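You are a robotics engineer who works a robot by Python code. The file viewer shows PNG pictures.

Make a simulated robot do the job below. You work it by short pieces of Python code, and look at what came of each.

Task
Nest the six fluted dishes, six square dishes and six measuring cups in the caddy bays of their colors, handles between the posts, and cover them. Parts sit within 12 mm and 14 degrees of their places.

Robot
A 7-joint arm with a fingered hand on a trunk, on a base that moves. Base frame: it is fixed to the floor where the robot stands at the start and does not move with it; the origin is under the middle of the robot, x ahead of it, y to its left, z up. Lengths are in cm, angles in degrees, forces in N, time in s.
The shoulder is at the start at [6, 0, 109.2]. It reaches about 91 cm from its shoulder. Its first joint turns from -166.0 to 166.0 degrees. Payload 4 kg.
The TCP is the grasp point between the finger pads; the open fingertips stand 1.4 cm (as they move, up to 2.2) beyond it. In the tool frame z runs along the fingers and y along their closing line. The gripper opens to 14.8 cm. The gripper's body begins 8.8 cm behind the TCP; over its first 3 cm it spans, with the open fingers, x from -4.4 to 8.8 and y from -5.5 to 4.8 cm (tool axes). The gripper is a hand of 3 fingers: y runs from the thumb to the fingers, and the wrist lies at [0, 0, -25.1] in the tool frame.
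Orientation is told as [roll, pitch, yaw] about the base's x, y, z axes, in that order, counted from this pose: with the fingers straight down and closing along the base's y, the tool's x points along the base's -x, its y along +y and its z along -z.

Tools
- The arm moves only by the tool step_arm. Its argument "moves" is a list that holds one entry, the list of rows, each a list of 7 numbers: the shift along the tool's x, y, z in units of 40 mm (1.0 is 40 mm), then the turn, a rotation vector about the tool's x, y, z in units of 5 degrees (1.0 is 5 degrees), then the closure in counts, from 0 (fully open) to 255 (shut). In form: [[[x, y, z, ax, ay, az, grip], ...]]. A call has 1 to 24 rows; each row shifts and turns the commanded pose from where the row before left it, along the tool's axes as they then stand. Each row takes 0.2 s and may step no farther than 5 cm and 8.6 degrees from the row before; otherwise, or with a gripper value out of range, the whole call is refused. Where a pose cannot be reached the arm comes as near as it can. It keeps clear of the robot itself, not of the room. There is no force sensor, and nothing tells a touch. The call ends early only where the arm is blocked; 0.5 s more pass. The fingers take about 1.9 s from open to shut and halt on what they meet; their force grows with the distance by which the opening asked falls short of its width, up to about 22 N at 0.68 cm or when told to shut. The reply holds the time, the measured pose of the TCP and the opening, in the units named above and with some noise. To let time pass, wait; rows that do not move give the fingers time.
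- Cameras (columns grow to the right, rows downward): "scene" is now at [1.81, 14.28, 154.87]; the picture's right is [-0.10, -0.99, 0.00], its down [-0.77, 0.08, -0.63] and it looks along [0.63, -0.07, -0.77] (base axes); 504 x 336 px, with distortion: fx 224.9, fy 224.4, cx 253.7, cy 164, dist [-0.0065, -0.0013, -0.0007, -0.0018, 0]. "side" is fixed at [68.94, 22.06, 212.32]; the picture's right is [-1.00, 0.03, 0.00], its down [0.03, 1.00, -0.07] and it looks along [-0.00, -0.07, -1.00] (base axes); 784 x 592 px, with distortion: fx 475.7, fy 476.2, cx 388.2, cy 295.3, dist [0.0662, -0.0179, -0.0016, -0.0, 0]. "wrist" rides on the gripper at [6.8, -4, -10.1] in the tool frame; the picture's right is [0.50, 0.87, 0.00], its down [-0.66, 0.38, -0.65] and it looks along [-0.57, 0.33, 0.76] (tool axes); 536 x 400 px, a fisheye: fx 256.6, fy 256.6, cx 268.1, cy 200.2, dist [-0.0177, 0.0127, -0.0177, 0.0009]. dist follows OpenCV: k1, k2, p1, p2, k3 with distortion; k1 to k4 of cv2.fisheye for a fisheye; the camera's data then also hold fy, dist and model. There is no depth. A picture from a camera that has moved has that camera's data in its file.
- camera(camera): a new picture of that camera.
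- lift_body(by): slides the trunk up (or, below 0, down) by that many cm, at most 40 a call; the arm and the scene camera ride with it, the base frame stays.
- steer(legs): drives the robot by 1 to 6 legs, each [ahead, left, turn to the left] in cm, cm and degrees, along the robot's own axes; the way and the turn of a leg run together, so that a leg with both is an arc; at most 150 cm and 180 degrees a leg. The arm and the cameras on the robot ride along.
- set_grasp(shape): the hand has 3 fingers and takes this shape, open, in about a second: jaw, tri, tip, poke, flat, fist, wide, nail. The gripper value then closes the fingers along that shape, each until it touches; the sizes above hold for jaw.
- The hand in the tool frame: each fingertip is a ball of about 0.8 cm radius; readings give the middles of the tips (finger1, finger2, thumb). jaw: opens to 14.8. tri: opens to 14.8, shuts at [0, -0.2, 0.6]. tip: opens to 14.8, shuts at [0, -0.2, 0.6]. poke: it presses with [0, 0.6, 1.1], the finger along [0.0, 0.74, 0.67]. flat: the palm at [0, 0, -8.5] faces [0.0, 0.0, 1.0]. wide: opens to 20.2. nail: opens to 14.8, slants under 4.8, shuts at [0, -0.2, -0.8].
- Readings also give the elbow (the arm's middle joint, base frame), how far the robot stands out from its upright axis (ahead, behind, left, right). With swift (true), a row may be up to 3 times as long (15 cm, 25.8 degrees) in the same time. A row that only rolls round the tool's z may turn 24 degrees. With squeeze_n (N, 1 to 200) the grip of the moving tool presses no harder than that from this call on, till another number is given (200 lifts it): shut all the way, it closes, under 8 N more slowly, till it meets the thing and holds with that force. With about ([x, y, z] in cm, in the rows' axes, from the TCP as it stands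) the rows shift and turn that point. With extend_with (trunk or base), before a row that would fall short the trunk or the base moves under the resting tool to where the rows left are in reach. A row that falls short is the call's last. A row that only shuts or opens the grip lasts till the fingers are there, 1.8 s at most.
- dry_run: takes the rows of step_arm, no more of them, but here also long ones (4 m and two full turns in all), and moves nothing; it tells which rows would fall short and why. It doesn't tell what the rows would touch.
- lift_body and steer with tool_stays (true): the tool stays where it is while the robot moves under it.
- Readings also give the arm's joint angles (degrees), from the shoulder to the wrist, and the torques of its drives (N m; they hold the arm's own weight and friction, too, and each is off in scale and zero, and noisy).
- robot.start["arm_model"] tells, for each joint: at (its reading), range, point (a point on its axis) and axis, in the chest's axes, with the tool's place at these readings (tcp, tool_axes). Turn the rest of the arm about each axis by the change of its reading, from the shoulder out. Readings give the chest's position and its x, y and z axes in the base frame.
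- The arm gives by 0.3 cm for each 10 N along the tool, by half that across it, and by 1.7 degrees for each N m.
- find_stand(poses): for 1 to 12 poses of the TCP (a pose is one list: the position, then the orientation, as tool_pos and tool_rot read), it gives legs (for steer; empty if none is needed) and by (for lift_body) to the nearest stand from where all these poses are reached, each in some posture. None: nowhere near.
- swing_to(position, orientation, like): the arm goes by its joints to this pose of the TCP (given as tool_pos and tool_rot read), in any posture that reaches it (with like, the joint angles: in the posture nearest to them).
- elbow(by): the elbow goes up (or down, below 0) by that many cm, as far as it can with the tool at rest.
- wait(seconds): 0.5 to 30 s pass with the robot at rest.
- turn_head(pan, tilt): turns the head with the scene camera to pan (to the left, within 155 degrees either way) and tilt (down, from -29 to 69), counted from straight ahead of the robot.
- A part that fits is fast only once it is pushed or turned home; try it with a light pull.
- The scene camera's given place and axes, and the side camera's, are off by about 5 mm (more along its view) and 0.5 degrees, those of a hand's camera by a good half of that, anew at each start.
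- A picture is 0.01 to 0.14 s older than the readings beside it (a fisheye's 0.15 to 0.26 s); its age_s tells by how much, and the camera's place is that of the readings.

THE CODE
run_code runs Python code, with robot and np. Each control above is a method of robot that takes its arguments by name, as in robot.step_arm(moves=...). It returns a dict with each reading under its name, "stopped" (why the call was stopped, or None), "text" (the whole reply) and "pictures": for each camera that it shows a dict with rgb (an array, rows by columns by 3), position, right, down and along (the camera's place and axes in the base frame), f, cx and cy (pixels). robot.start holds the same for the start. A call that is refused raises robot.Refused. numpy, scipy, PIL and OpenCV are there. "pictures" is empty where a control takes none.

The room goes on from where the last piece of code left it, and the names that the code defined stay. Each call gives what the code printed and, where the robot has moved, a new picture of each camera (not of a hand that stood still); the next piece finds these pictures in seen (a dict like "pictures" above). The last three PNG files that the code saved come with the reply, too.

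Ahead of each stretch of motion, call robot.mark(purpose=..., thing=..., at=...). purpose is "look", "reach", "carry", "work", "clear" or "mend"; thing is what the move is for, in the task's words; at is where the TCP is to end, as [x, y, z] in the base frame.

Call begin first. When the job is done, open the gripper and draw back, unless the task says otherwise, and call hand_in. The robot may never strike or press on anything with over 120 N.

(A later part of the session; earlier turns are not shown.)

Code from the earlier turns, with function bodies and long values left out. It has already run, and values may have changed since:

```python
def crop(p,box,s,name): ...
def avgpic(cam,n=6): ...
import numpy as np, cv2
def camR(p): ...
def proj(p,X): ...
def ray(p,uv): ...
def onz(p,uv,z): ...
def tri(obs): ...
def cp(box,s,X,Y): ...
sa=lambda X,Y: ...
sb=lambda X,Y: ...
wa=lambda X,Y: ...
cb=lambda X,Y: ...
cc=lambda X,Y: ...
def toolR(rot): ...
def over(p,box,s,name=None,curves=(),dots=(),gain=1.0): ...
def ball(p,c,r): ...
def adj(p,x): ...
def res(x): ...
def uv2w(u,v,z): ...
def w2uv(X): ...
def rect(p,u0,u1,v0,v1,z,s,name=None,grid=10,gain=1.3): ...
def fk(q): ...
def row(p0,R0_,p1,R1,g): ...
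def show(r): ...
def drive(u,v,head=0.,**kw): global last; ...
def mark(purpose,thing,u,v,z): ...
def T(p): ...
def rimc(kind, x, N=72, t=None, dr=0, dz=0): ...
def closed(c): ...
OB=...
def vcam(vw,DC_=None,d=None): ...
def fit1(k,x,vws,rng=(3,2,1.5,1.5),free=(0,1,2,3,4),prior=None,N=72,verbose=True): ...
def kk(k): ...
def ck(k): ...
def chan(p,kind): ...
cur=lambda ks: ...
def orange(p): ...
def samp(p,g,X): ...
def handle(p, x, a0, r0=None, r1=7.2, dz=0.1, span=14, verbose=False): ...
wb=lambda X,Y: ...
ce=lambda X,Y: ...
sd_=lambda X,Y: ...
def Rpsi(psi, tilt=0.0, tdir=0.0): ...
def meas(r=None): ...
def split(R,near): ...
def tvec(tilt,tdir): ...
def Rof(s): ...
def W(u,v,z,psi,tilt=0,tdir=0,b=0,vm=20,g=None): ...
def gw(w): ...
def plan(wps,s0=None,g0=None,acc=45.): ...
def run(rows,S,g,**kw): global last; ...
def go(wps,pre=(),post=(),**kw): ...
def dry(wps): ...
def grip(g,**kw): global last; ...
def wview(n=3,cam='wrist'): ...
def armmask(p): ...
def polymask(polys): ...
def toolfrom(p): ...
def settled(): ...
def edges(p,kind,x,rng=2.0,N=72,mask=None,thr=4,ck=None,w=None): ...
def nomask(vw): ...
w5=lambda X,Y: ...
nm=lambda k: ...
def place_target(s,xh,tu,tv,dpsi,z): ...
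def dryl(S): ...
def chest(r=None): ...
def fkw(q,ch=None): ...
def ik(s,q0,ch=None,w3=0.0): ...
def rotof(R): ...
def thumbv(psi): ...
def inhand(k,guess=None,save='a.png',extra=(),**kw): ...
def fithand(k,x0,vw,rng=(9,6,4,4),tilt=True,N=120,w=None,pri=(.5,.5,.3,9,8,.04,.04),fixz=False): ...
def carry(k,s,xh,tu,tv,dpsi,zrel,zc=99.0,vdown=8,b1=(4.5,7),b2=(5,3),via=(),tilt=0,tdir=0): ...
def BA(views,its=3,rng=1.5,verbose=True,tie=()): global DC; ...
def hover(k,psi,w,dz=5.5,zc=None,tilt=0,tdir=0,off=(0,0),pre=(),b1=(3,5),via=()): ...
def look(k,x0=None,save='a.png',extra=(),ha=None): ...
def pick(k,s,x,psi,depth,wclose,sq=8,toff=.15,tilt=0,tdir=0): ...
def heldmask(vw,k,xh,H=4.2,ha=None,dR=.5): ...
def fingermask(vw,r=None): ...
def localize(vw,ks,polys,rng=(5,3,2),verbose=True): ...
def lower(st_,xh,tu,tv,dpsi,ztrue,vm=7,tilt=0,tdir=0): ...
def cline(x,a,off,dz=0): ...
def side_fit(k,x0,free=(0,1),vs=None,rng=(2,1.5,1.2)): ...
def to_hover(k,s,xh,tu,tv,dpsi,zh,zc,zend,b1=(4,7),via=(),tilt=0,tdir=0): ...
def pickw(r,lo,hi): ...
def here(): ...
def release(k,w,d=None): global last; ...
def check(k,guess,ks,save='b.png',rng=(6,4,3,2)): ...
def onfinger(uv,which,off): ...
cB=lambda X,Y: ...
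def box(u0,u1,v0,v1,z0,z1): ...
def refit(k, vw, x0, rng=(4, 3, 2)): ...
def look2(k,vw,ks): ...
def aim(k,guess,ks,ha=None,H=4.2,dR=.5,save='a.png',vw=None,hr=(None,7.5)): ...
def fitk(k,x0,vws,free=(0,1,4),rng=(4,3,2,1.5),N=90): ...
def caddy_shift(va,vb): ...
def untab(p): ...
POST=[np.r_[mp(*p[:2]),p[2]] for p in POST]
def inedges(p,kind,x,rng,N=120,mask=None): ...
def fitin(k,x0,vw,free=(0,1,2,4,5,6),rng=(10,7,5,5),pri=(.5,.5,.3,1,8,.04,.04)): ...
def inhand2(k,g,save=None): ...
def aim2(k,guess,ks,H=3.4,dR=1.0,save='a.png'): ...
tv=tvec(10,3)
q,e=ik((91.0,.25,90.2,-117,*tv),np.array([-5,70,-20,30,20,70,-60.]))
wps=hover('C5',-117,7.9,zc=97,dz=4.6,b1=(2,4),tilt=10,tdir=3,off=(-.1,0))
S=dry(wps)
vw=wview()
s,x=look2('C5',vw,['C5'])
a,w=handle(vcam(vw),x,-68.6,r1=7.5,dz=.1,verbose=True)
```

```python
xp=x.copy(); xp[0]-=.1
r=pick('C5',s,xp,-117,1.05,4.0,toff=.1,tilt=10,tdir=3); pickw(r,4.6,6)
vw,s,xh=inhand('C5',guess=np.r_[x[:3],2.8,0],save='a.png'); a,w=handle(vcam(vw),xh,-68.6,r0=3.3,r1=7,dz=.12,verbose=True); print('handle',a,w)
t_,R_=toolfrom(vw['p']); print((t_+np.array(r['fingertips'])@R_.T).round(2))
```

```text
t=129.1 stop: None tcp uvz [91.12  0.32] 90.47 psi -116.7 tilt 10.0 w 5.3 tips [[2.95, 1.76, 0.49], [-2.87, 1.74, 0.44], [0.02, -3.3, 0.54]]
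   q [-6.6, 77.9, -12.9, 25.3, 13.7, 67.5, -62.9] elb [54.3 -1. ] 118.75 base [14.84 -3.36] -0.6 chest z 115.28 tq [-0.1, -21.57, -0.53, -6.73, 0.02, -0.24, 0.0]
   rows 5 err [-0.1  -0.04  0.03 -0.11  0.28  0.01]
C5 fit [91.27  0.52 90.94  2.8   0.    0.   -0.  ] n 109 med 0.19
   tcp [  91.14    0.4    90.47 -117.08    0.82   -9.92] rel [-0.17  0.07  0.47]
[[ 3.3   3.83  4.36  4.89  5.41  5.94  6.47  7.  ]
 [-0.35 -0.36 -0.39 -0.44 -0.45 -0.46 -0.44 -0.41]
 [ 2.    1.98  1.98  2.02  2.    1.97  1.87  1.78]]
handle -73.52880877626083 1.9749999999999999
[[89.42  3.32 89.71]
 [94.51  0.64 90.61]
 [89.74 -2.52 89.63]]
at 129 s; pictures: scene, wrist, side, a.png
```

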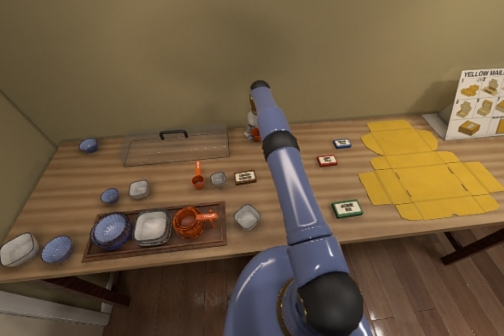

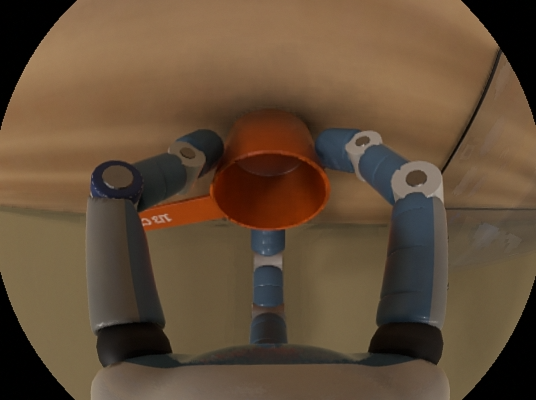

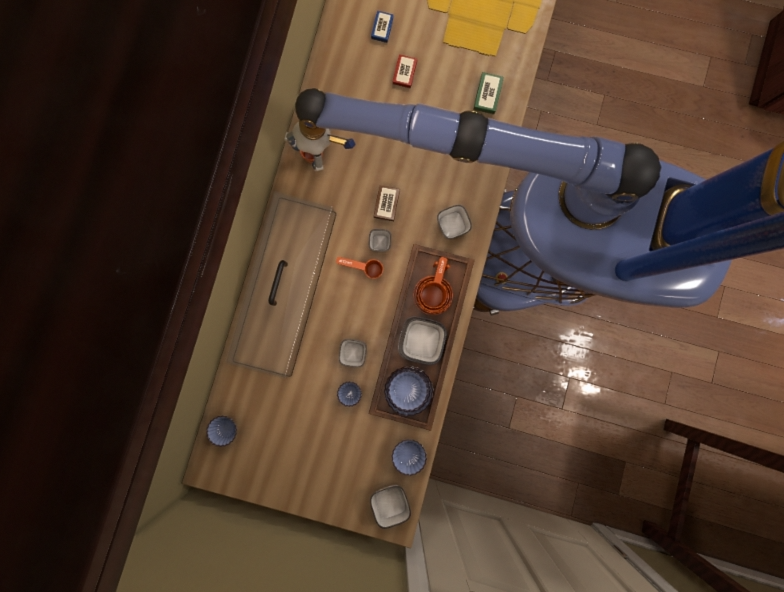

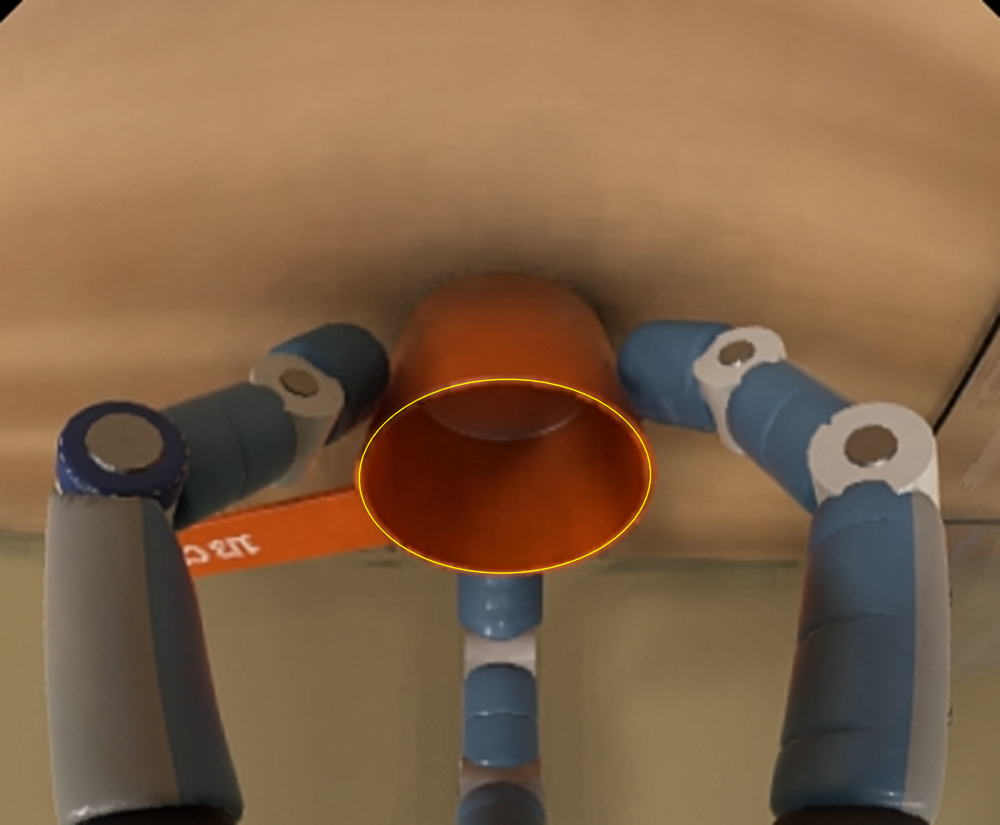

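```python
dps=-89.5+71
t=place_target(s,xh,51.0,28.7,dps,97.1); c=here(); mark('carry',nm('C5'),t[0],t[1],95)
wps=[dict(s=np.r_[c[0]-1.2,c[1],97.1,c[3:]],b=(3,5),vm=18,g=None),W(t[0],t[1],97.1,t[3],10,3+dps,vm=22)]
S=dry(wps); r=go(wps)
vw,st_,xh,a=aim('C5',np.r_[51.0,28.7,97.55,2.8,0],['C4b','C1b','RC','S1b','C6','S6','S5'],ha=-89.5,hr=(3.3,7))
vs7=wview(8,'side'); c=vcam(vs7)
over(c,(400,240,470,320),11,'b.png',[cline(xh,-89.5,o,.12) for o in (-.92,.92)]+[ball(c,p,.3) for p in POST],gain=1.4)
```

```text
15 every row is in reach
t=132.6 stop: None tcp uvz [50.73 28.3 ] 97.07 psi -134.9 tilt 10.0 w 5.32 tips [[3.04, 1.68, 0.48], [-2.87, 1.74, 0.44], [0.02, -3.3, 0.54]]
   q [-77.5, 28.8, -29.9, 113.5, 8.1, 37.1, -0.3] elb [27.2 14.5] 143.09 base [14.84 -3.37] -0.6 chest z 115.02 tq [0.1, -12.4, -1.5, -5.26, -0.01, -0.06, -0.01]
   rows 15 err [-0.1  -0.33 -0.03  0.27  0.25 -0.02]
C5 fit [50.98 28.53 97.53  2.8   0.    0.03 -0.01] n 110 med 0.15
   loc [('C4b', 22), ('C1b', 36), ('RC', 48), ('S1b', 17), ('C6', 36), ('S6', 72), ('S5', 33)] shift [-0.16 -0.1  -0.15] [ 0.   -0.19  0.23] med 0.28
C5 fit [50.83 28.46 97.38  2.8   0.    0.03 -0.01] n 110 med 0.14
[[ 3.3   3.83  4.36  4.89  5.41  5.94  6.47  7.  ]
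 [-0.04 -0.09 -0.06 -0.06 -0.05  0.28  0.3   0.35]
 [ 2.07  2.08  2.02  2.08  2.15  2.85  2.8   2.7 ]]
   handle -90.09 2.11
   tcp [  50.78   28.48   97.05 -135.55   -2.5    -9.63] true [50.63 28.37 96.9 ] rel [-0.21  0.08  0.48]
at 133 s; pictures: scene, wrist, side, a.png, b.png
```

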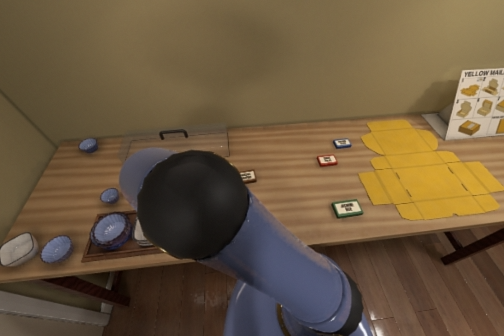

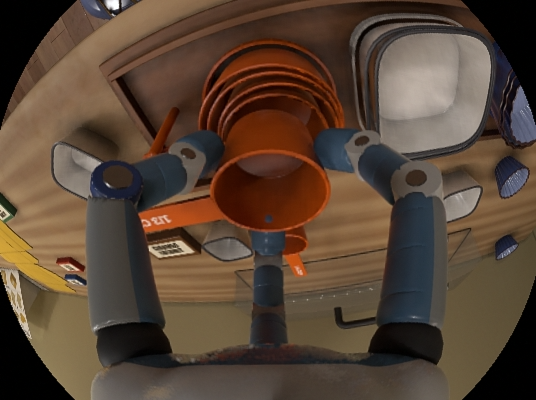

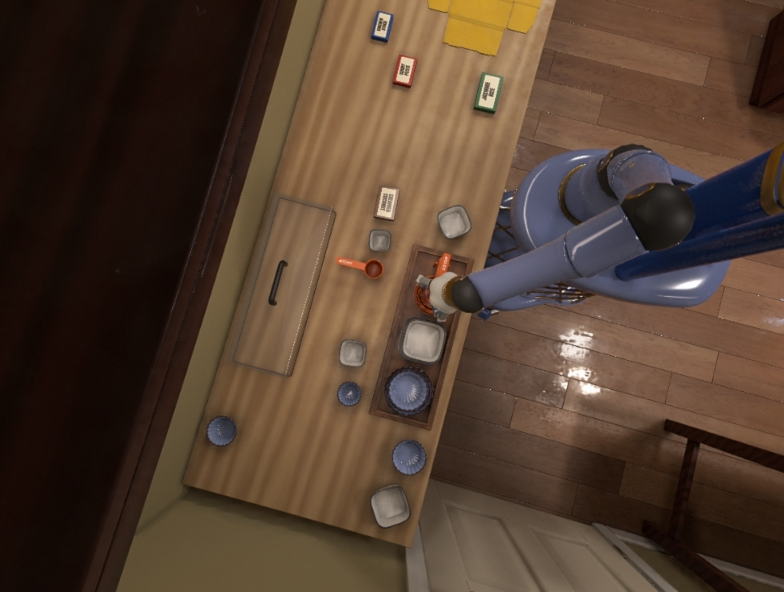

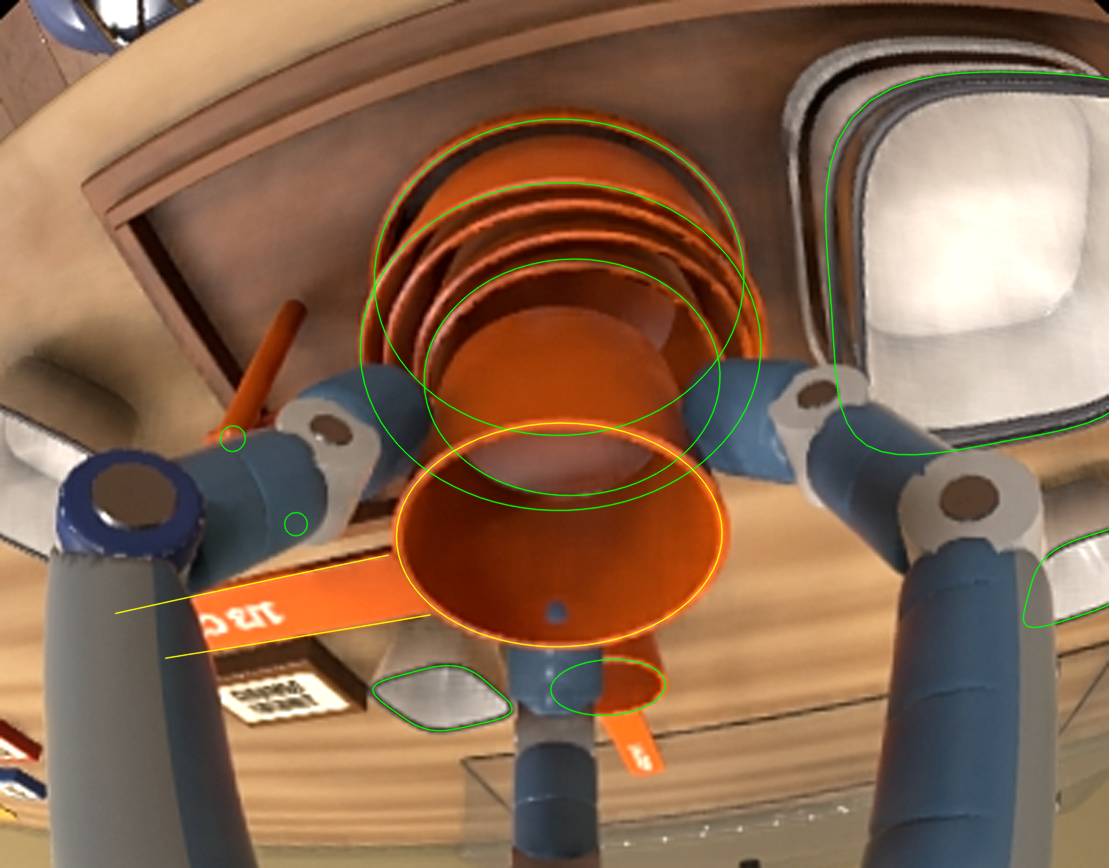

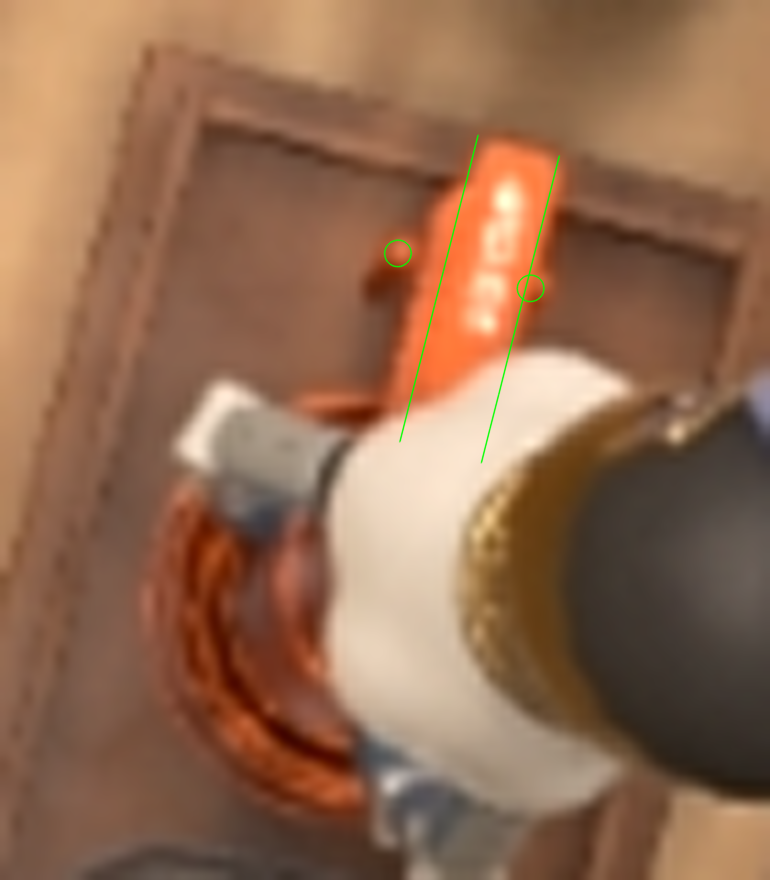

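```python
r=lower(st_,xh,51.0,28.7,.6,94.95,tilt=8.5,tdir=-15)
vw,st_,xh,a=aim('C5',np.r_[51.0,28.7,95.4,2.8,0],['C4b','C1b','RC','S1b','C6','S6','S5'],ha=-89.2,hr=(3.3,5.5))
vs7=wview(8,'side'); c=vcam(vs7)
over(c,(400,240,470,320),9,'b.png',[cline(xh,-89.2,o,.12) for o in (-.92,.92)]+[ball(c,p,.3) for p in POST],gain=1.4)
```

```text
t=133.6 stop: None tcp uvz [50.95 28.7 ] 95.1 psi -134.5 tilt 8.7 w 5.3 tips [[2.95, 1.68, 0.48], [-2.87, 1.74, 0.44], [0.02, -3.3, 0.54]]
   q [-74.5, 31.4, -27.3, 112.5, 10.3, 35.8, -2.9] elb [28.2 15.7] 142.1 base [14.84 -3.36] -0.6 chest z 115.02 tq [0.23, -13.1, -1.67, -4.53, -0.04, -0.18, -0.03]
   rows 3 err [-0.04 -0.13  0.04  0.16 -0.13 -0.2 ]
C5 fit [51.26 28.85 95.47  2.8   0.    0.01 -0.01] n 108 med 0.18
   loc [('C4b', 11), ('C1b', 30), ('RC', 41), ('S1b', 18), ('C6', 29), ('S6', 86), ('S5', 40)] shift [-0.21 -0.01  0.  ] [-0.04 -0.14  0.15] med 0.17
C5 fit [51.06 28.86 95.46  2.8   0.    0.01 -0.01] n 108 med 0.16
[[ 3.3   3.61  3.93  4.24  4.56  4.87  5.19  5.5 ]
 [-0.2  -0.18 -0.18 -0.2  -0.14 -0.25 -0.2  -0.15]
 [ 2.05  2.05  2.05  2.15  2.02  2.25  2.2   2.2 ]]
   handle -91.83 2.1
   tcp [  51.04   28.81   94.99 -134.87   -2.31   -8.37] true [50.83 28.8  94.99] rel [-0.2   0.11  0.46]
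at 134 s; pictures: scene, wrist, side, a.png, b.png
```

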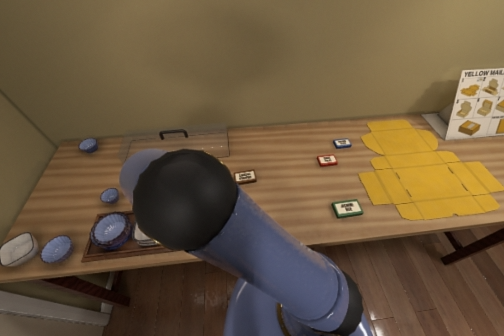

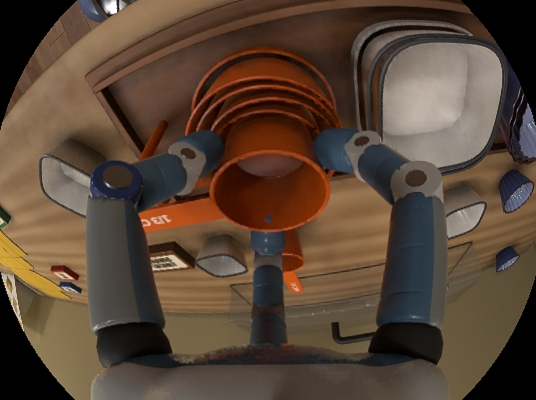

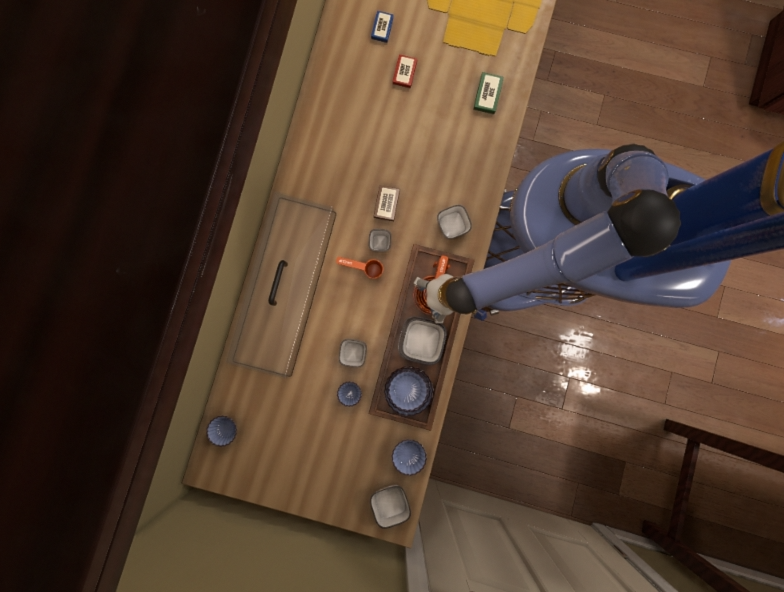

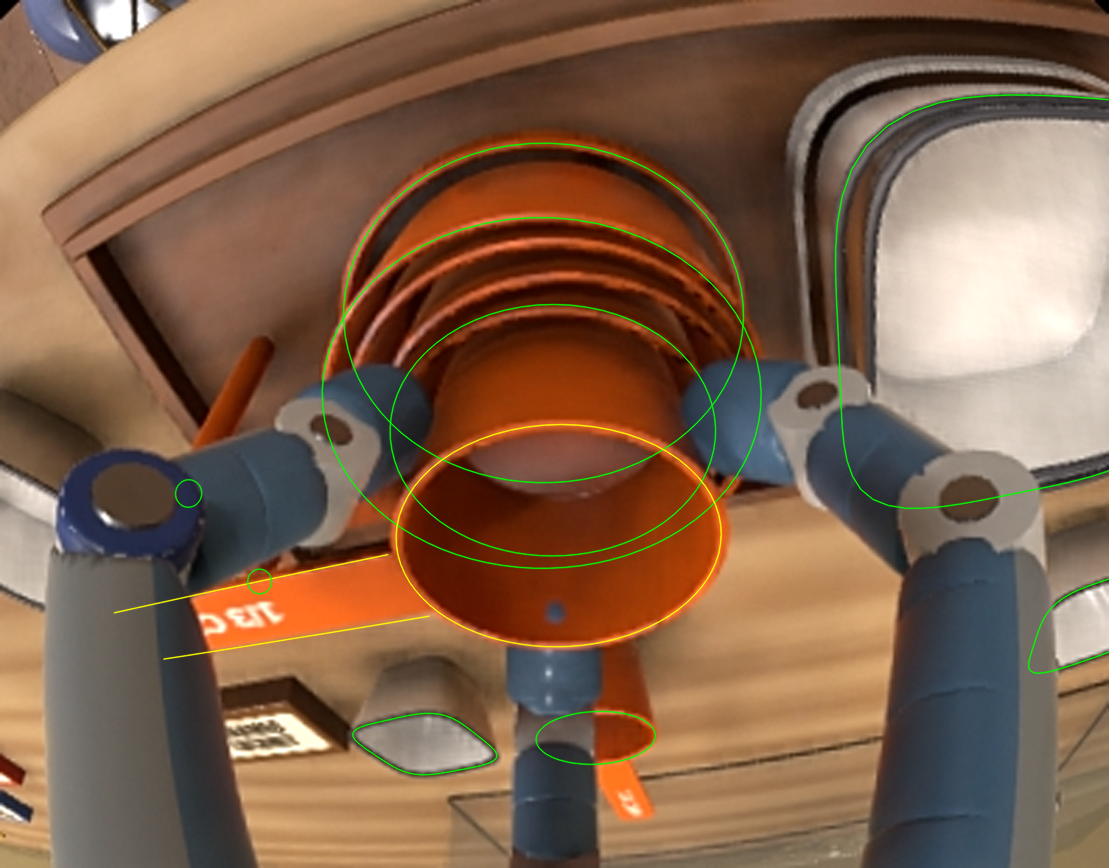

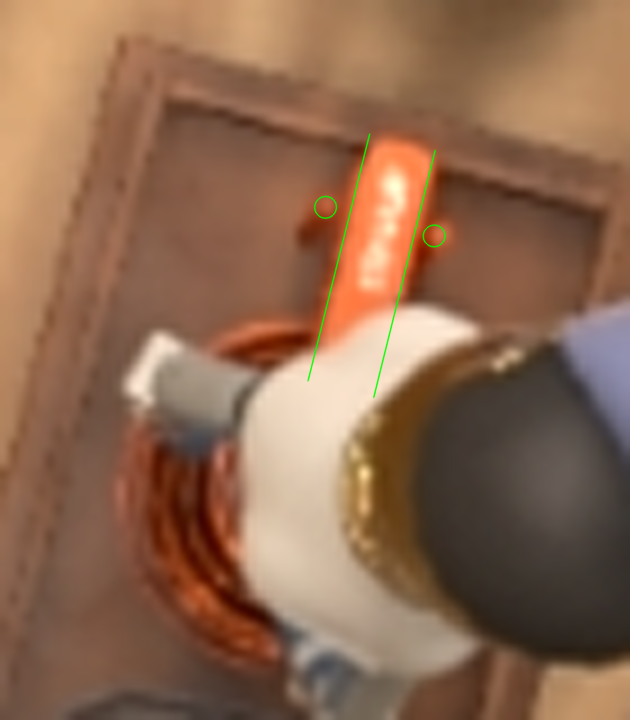

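```python
r=release('C5',7.0)
x=check('C5',np.r_[51.0,28.75,92.87,2.8,0],['RC','C1b','S1b','S6','S5'],rng=(5,3,2))
vs7=wview(8,'side'); c=vcam(vs7)
over(c,(400,240,470,320),9,'a.png',[ball(c,p,.3) for p in POST],gain=1.4)
```

```text
t=134.8 stop: None tcp uvz [50.95 28.69] 95.12 psi -134.5 tilt 8.7 w 6.9 tips [[3.76, 2.07, 0.63], [-3.68, 2.13, 0.49], [-0.02, -4.19, 0.49]]
   q [-74.5, 31.4, -27.3, 112.5, 10.3, 35.8, -2.9] elb [28.2 15.7] 142.1 base [14.84 -3.36] -0.6 chest z 115.02 tq [-0.16, -12.73, -1.61, -4.72, -0.06, -0.11, 0.02]
   rows 1 err [-0.04 -0.13  0.06  0.16 -0.13 -0.2 ]
   loc [('RC', 42), ('C1b', 43), ('S1b', 18), ('S6', 84), ('S5', 40)] shift [-0.2  -0.06 -0.01] [-0.12 -0.16  0.15] med 0.18
C5 fit [51.18 28.93 92.86  2.8   0.    0.01  0.01] n 109 med 0.24
at 135 s; pictures: scene, wrist, side, b.png, a.png
```

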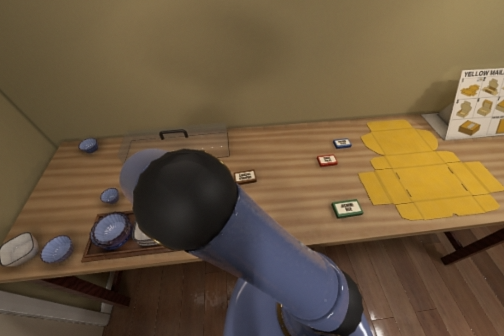

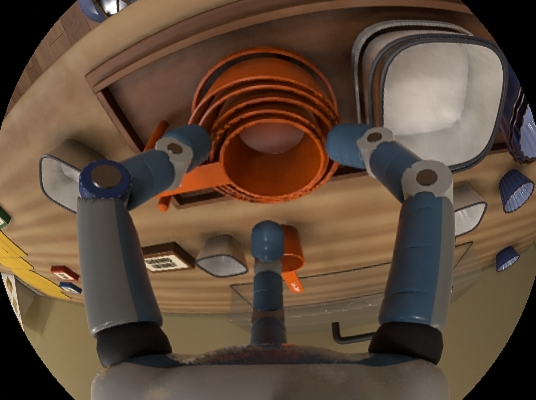

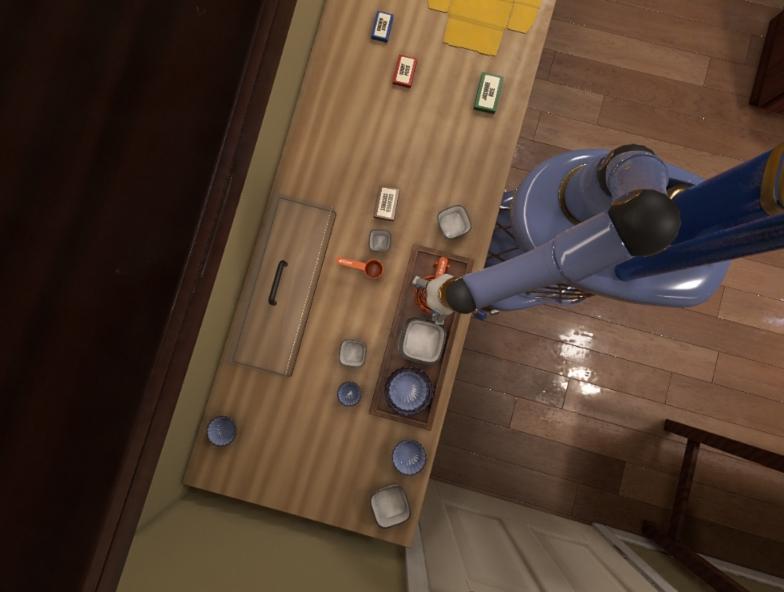

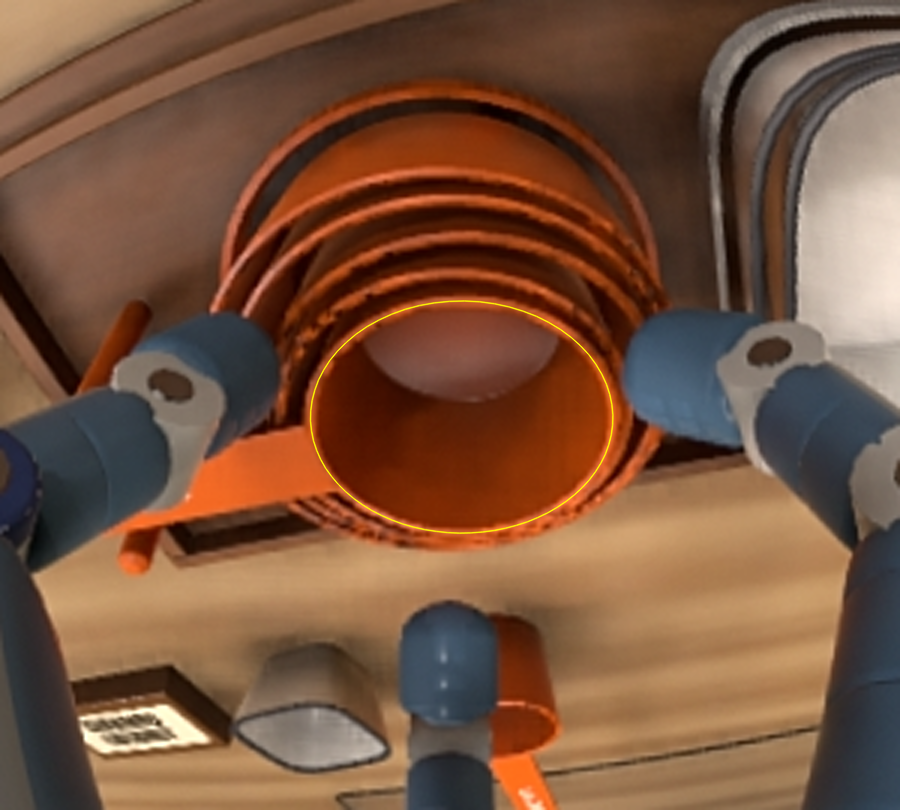

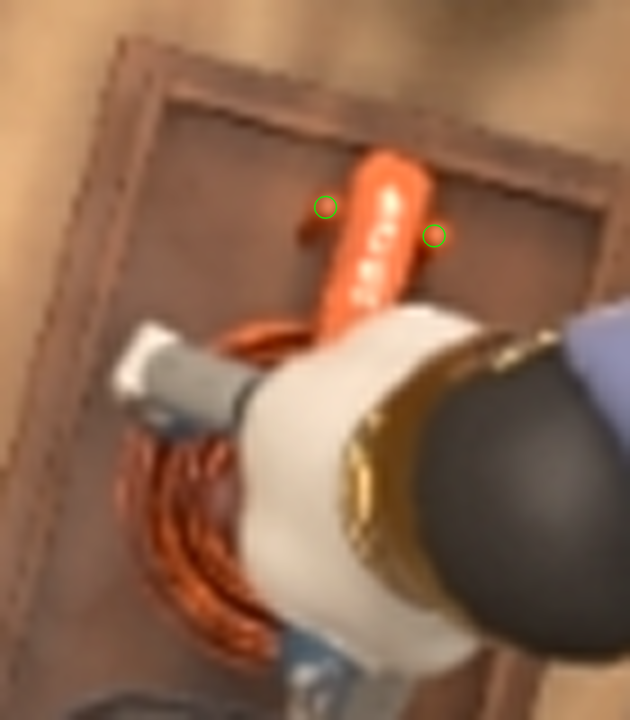

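```python
OB['C5b']=np.r_[x[:3],2.82,0]
wps=hover('C6',-168,6.9,zc=96.9,dz=5.7,b1=(1.5,3)); S=dry(wps); r=go(wps)
vw=wview(); s,x=look2('C6',vw,['C6','S6','S5','C1b','S4']); a,w=handle(vcam(vw),x,1.7,r0=2.9,r1=7,dz=.12,verbose=True); print(a)
tp=[np.array([x[0],x[1],90.2])+4.25*np.r_[thumbv(a_),0] for a_ in (-48,72,192)]
over(vcam(vw),(70,0,466,310),2.6,'a.png',cur(['S6','S5'])+[(closed(rimc('C',x)),(255,255,0))]+[(ball(vcam(vw),p,1.0),(255,0,255)) for p in tp],gain=1.4)
print(min(np.linalg.norm(rimc('S',OB['S6'],dr=.1)[:,:2]-tp[0][:2],axis=1)))
```

```text
7 every row is in reach
t=136.5 stop: None tcp uvz [67.49 25.97] 96.35 psi -168.0 tilt 0.6 w 6.97 tips [[3.76, 2.07, 0.63], [-3.71, 2.16, 0.66], [0.01, -4.34, 0.5]]
   q [-50.0, 48.0, -27.3, 78.4, 23.1, 59.5, 5.8] elb [39.8 15.7] 135.4 base [14.84 -3.36] -0.6 chest z 115.02 tq [-0.64, -17.57, -2.03, -5.51, 0.07, -0.05, -0.03]
   rows 7 err [-0.05 -0.23 -0.04 -0.   -0.4   0.43]
   loc [('C6', 80), ('S6', 69), ('C1b', 21), ('S4', 62)] shift [-0.25  0.25  0.08] [ 0.03 -0.12  0.19] med 0.27
C6 refit [67.53 26.19 90.7   2.36 -1.38]
   true tcp [  67.22   26.36   96.39 -167.93   -0.37    0.31]
[[2.9  3.49 4.07 4.66 5.24 5.83 6.41 7.  ]
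 [0.06 0.06 0.04 0.02 0.04 0.02 0.02 0.01]
 [1.82 1.82 1.82 1.85 1.88 1.85 1.85 1.83]]
2.058691252698037
1.7742661989039359
at 137 s; pictures: scene, wrist, side, a.png
```

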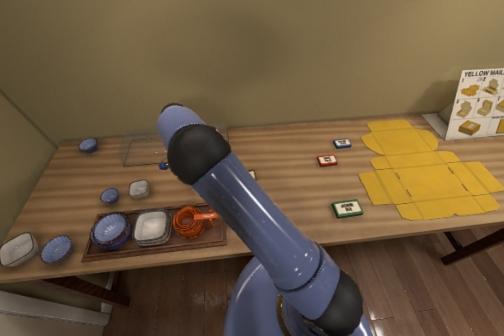

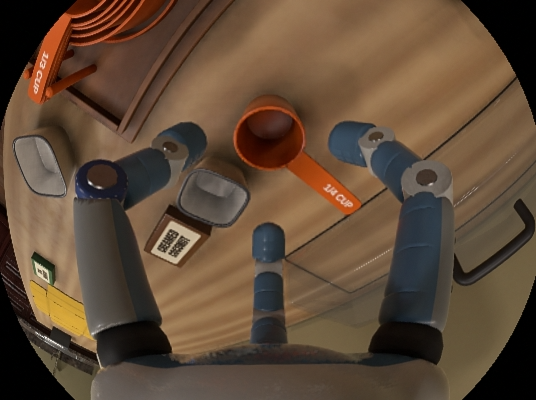

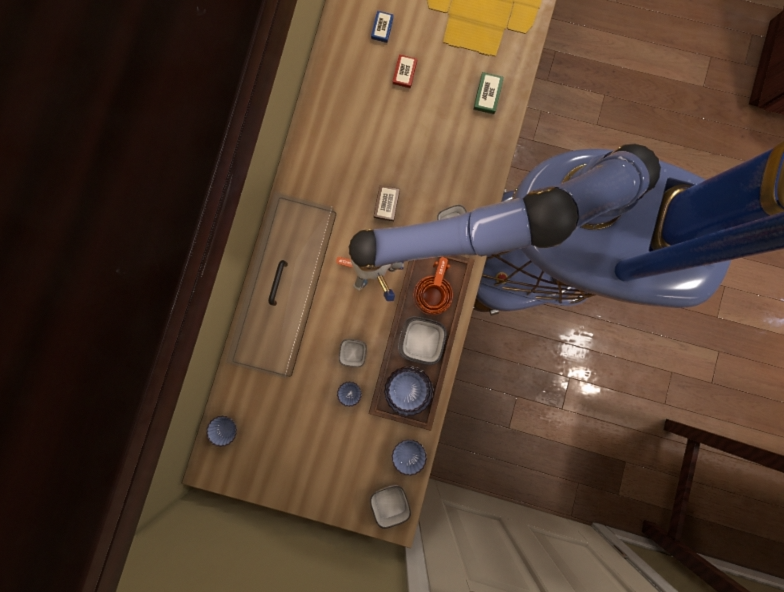

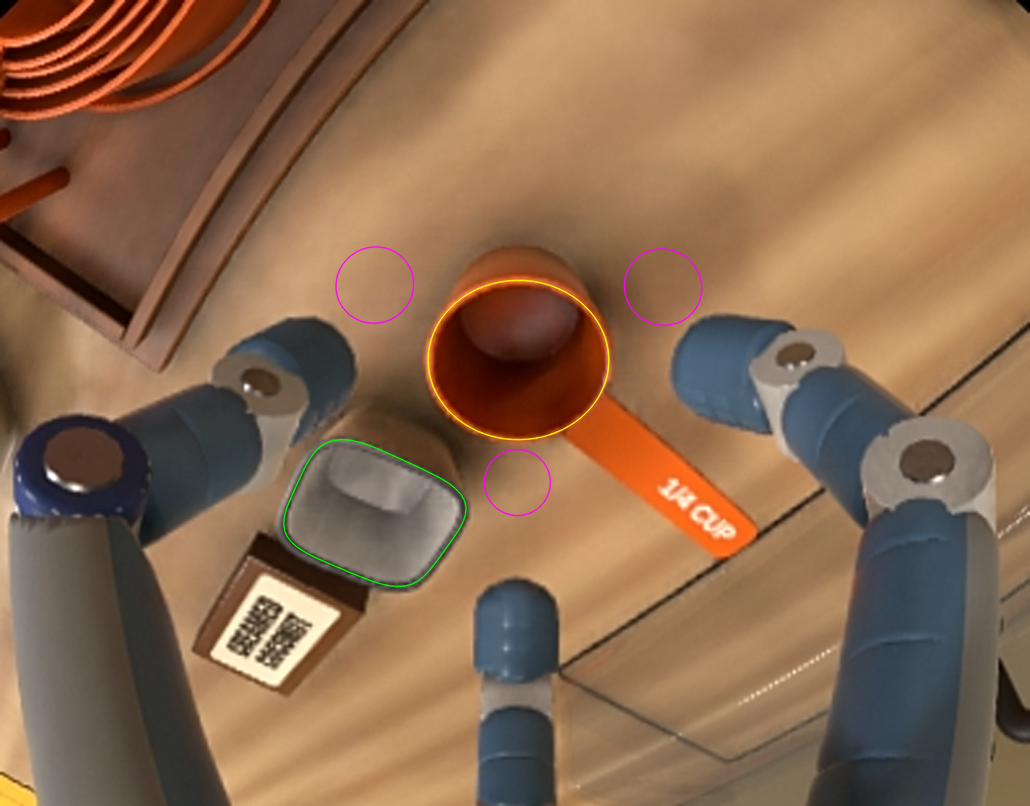

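```python
r=pick('C6',s,x,-168,.55,3.2,toff=.05); pickw(r,3.8,5.1)
vw,s,xh=inhand('C6',guess=np.r_[x[:3],2.37,0],save=None); a,w=handle(vcam(vw),xh,1.7,r0=2.9,r1=7.5,dz=.12,verbose=True); print('handle',a,w)
wps=to_hover('C6',s,xh,51.08,28.8,-90.2-a,97.6,97.6,95,b1=(2.5,5)); dry(wps); r=go(wps)
vw,st_,xh,a=aim('C6',np.r_[51.08,28.8,97.65,2.37,0],['C5b','C1b','RC','S1b','S4','S6'],ha=-90.2,hr=(2.9,7))
vs7=wview(8,'side'); c=vcam(vs7)
over(c,(400,240,470,320),9,'b.png',[cline(xh,-90.2,o,.12) for o in (-.92,.92)]+[ball(c,p,.3) for p in POST],gain=1.4)
```

```text
t=138.8 stop: None tcp uvz [68.   26.15] 90.66 psi -167.9 tilt 0.3 w 4.48 tips [[2.45, 1.4, 0.61], [-2.48, 1.34, 0.56], [-0.05, -2.9, 0.54]]
   q [-49.1, 53.8, -26.2, 78.7, 26.0, 53.8, 3.7] elb [41.5 17.1] 132.4 base [14.84 -3.36] -0.6 chest z 115.05 tq [0.1, -17.74, -2.39, -5.42, 0.02, 0.02, 0.0]
   rows 5 err [ 0.12  0.14  0.01  0.1  -0.24  0.15]
C6 fit [68.14 25.91 90.77  2.37  0.   -0.01 -0.  ] n 118 med 0.24
   tcp [  68.03   26.13   90.63 -167.81   -0.29    0.1 ] rel [-0.07  0.24  0.14]
[[2.9  3.56 4.21 4.87 5.53 6.19 6.84 7.5 ]
 [0.12 0.12 0.12 0.12 0.11 0.1  0.1  0.09]
 [1.85 1.85 1.85 1.85 1.82 1.85 1.85 1.87]]
handle 3.018051055514325 1.8499999999999996
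16 every row is in reach
t=142.4 stop: None tcp uvz [51.15 28.87] 97.62 psi 99.0 tilt 0.1 w 4.48 tips [[2.45, 1.4, 0.61], [-2.48, 1.34, 0.56], [-0.05, -2.9, 0.54]]
   q [-86.9, 38.9, -52.0, 107.2, 38.1, 53.2, 96.9] elb [25.3 19.3] 139.85 base [14.84 -3.36] -0.6 chest z 115.01 tq [0.17, -12.83, -3.61, -4.83, -0.01, -0.1, -0.01]
   rows 16 err [-0.16 -0.04  0.02  0.03 -0.11  0.08]
C6 fit [51.13 28.65 97.61  2.37  0.   -0.01 -0.  ] n 107 med 0.15
   loc [('C5b', 14), ('C1b', 37), ('RC', 41), ('S1b', 41), ('S4', 10), ('S6', 51)] shift [ 0.04  0.05 -0.06] [ 0.03 -0.01  0.49] med 0.5
C6 fit [51.16 28.69 97.55  2.37  0.   -0.01 -0.  ] n 108 med 0.15
[[ 2.9   3.49  4.07  4.66  5.24  5.83  6.41  7.  ]
 [ 0.37  0.34  0.31  0.37 -0.01 -0.01 -0.01 -0.03]
 [ 2.55  2.52  2.47  2.65  1.92  1.98  1.92  2.  ]]
   handle -88.06 2.24
   tcp [  51.39   28.84   97.57 -260.83   -0.11    0.01] true [51.42 28.89 97.51] rel [-0.15  0.29  0.04]
at 142 s; pictures: scene, wrist, side, a.png, b.png
```

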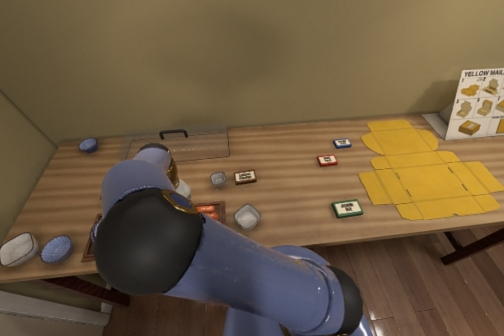

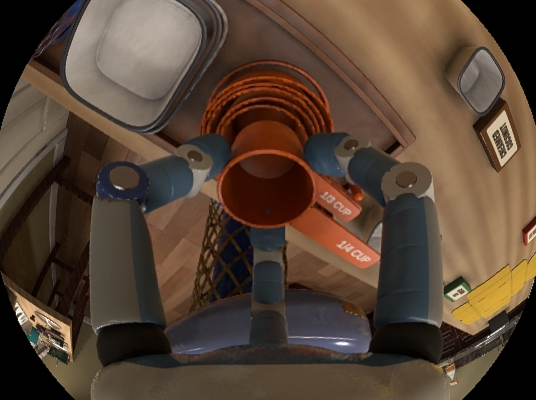

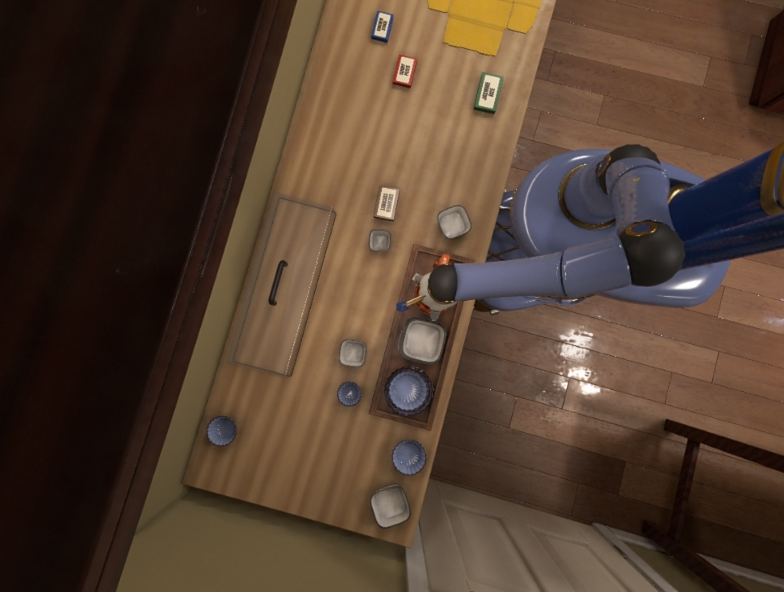

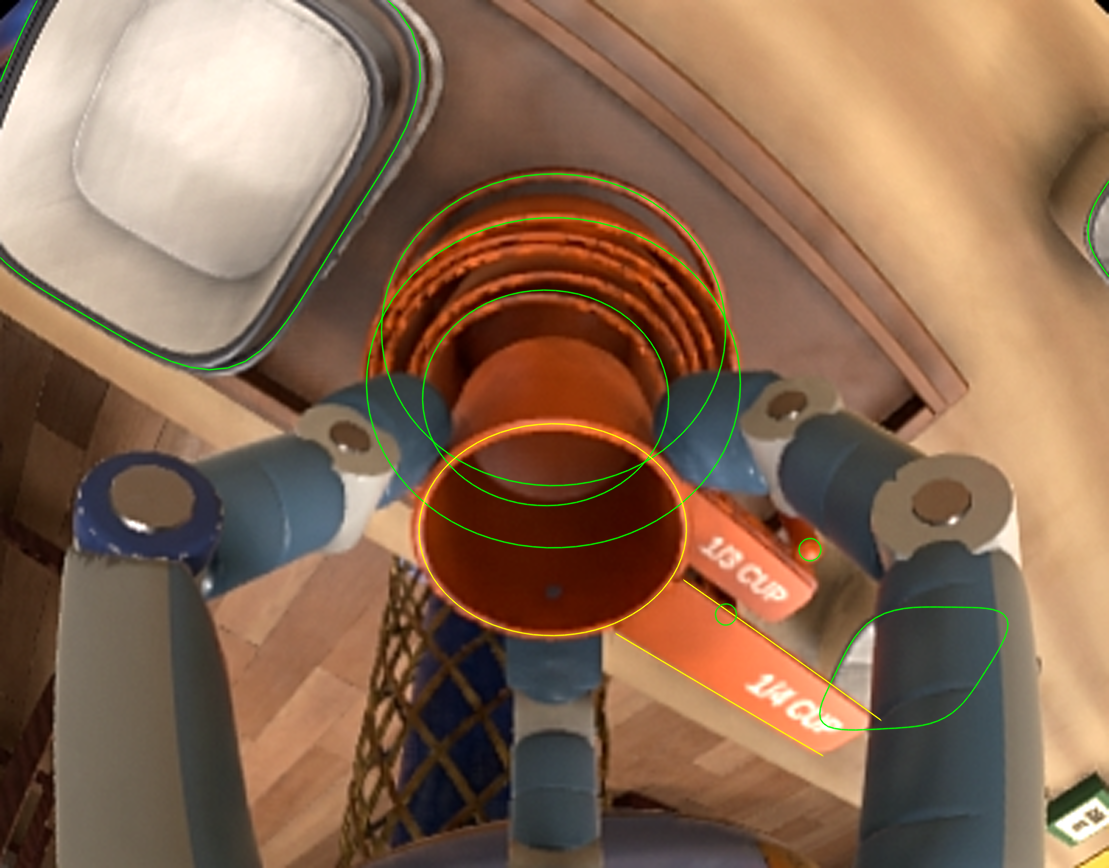

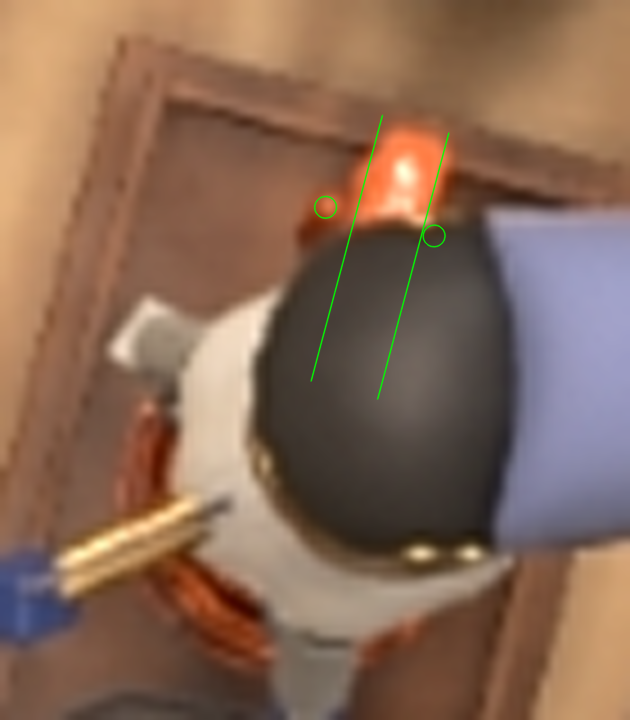

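```python
r=lower(st_,xh,51.1,28.8,0,92.86+1.98)
vw,st_,xh,a=aim('C6',np.r_[51.1,28.8,94.9,2.37,0],['C5b','C1b','RC','S1b','S4','S6'],ha=-90.3,hr=(2.9,7))
```

```text
t=143.4 stop: None tcp uvz [51.02 28.93] 94.84 psi 99.1 tilt 0.2 w 4.44 tips [[2.47, 1.39, 0.49], [-2.48, 1.34, 0.56], [-0.05, -2.9, 0.54]]
   q [-85.0, 41.6, -49.0, 107.9, 40.7, 50.0, 95.3] elb [26.2 20.1] 138.89 base [14.84 -3.36] -0.6 chest z 115.01 tq [-0.01, -12.83, -3.48, -4.35, -0.01, -0.07, 0.01]
   rows 3 err [-0.24 -0.07 -0.    0.08 -0.13  0.18]
C6 fit [51.08 28.88 94.95  2.37  0.   -0.01  0.01] n 108 med 0.23
   loc [('C5b', 10), ('C1b', 32), ('RC', 40), ('S1b', 20), ('S4', 6), ('S6', 40)] shift [-0.14  0.06  0.21] [-0.03 -0.11  0.04] med 0.51
C6 fit [50.96 28.92 95.15  2.37  0.   -0.01  0.01] n 108 med 0.23
[[ 2.9   3.49  4.07  4.66  5.24  5.83  6.41  7.  ]
 [ 0.3   0.3   0.3   0.37  0.37  0.35  0.35 -0.01]
 [ 2.8   2.8   2.8   2.65  2.65  2.7   2.7   1.98]]
   handle -86.14 2.7
   tcp [  51.3    29.04   94.83 -260.79   -0.08    0.12] true [51.16 29.1  95.04] rel [-0.14  0.23  0.12]
at 143 s; pictures: scene, wrist, side, a.png
```

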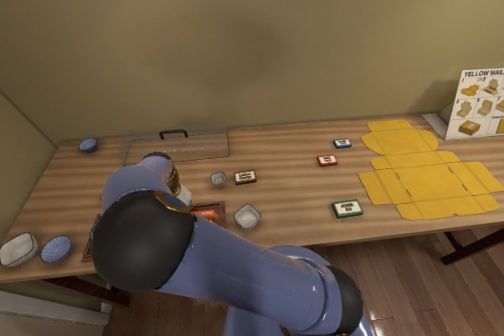

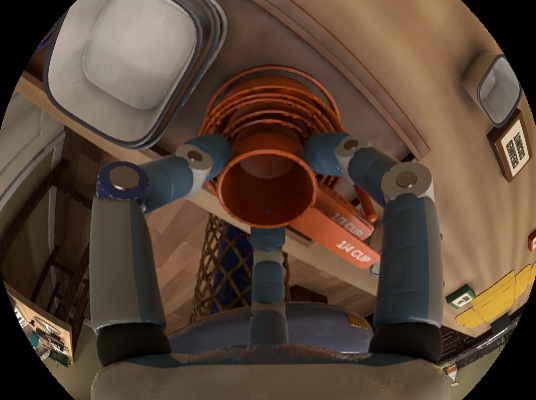

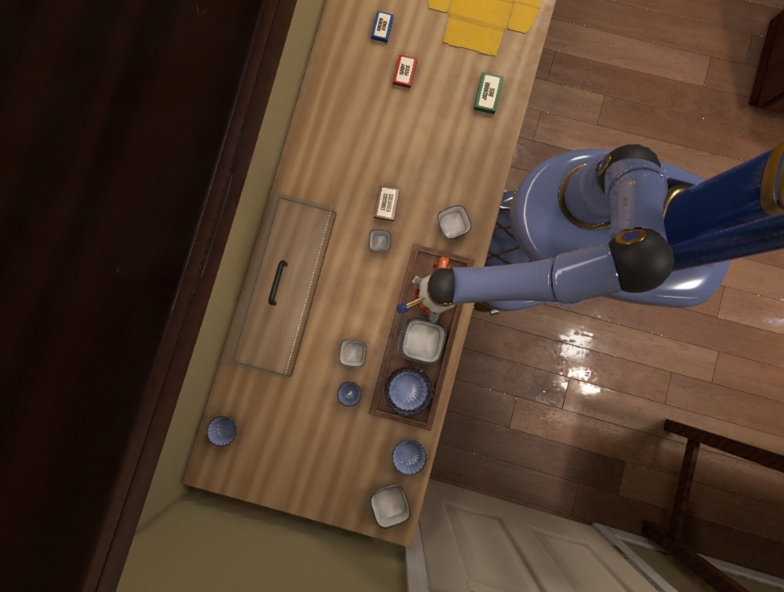

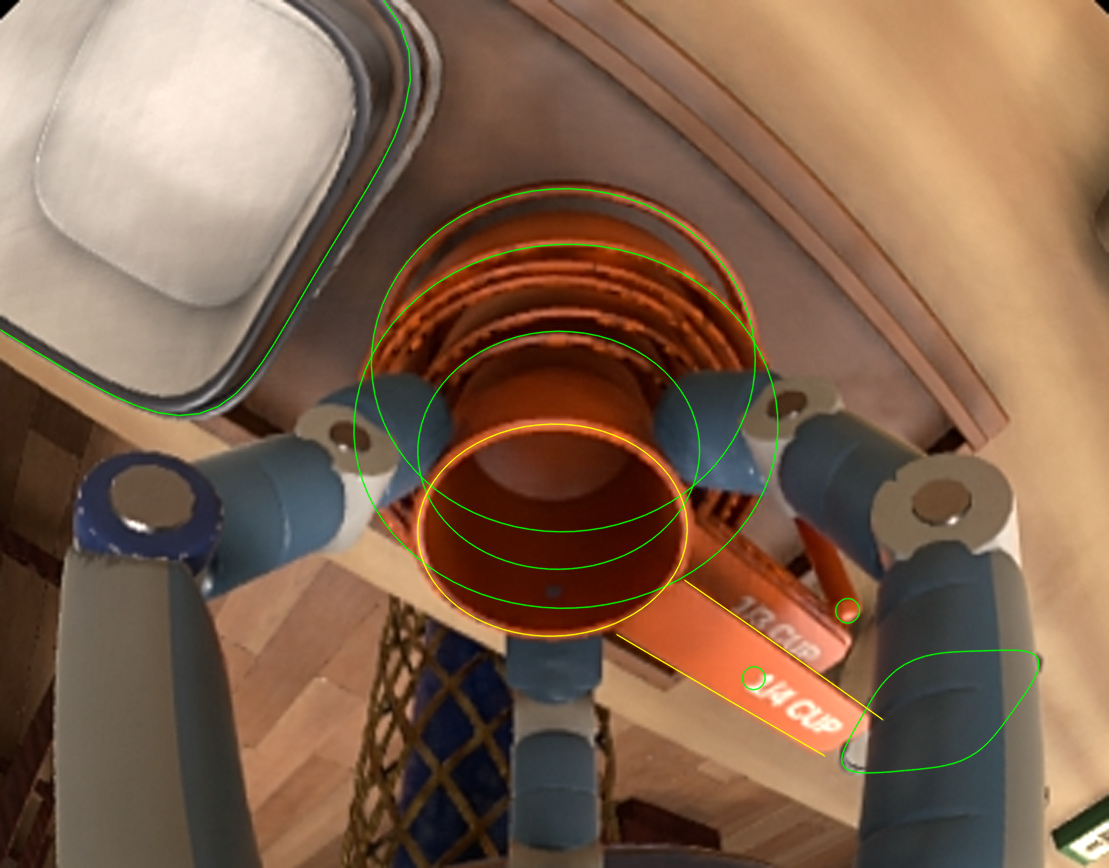

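```python
r=release('C6',6.4,d=[.08,-.08,0])
x=check('C6',np.r_[51.1,28.85,93.1,2.37,0],['RC','C1b','S1b','S6'],rng=(5,3,2)); OB['C6b']=x[:5]
```

```text
t=144.7 stop: None tcp uvz [51.3 29. ] 94.84 psi 99.1 tilt 0.2 w 6.51 tips [[3.37, 2.06, 0.64], [-3.64, 2.14, 0.5], [0.04, -3.84, 0.6]]
   q [-84.9, 41.6, -48.9, 107.8, 40.8, 50.0, 95.2] elb [26.4 20. ] 138.71 base [14.84 -3.36] -0.6 chest z 115.0 tq [-0.11, -13.21, -3.74, -4.35, 0.02, -0.07, 0.04]
   rows 2 err [-0.05  0.08 -0.    0.08 -0.13  0.18]
   loc [('RC', 38), ('C1b', 37), ('S1b', 33), ('S6', 38)] shift [-0.04  0.15 -0.14] [-0.12  0.08  0.34] med 0.46
C6 fit [51.49 29.14 93.86  2.37  0.   -0.15  0.13] n 75 med 0.31
at 145 s; pictures: scene, wrist, side, b.png
```

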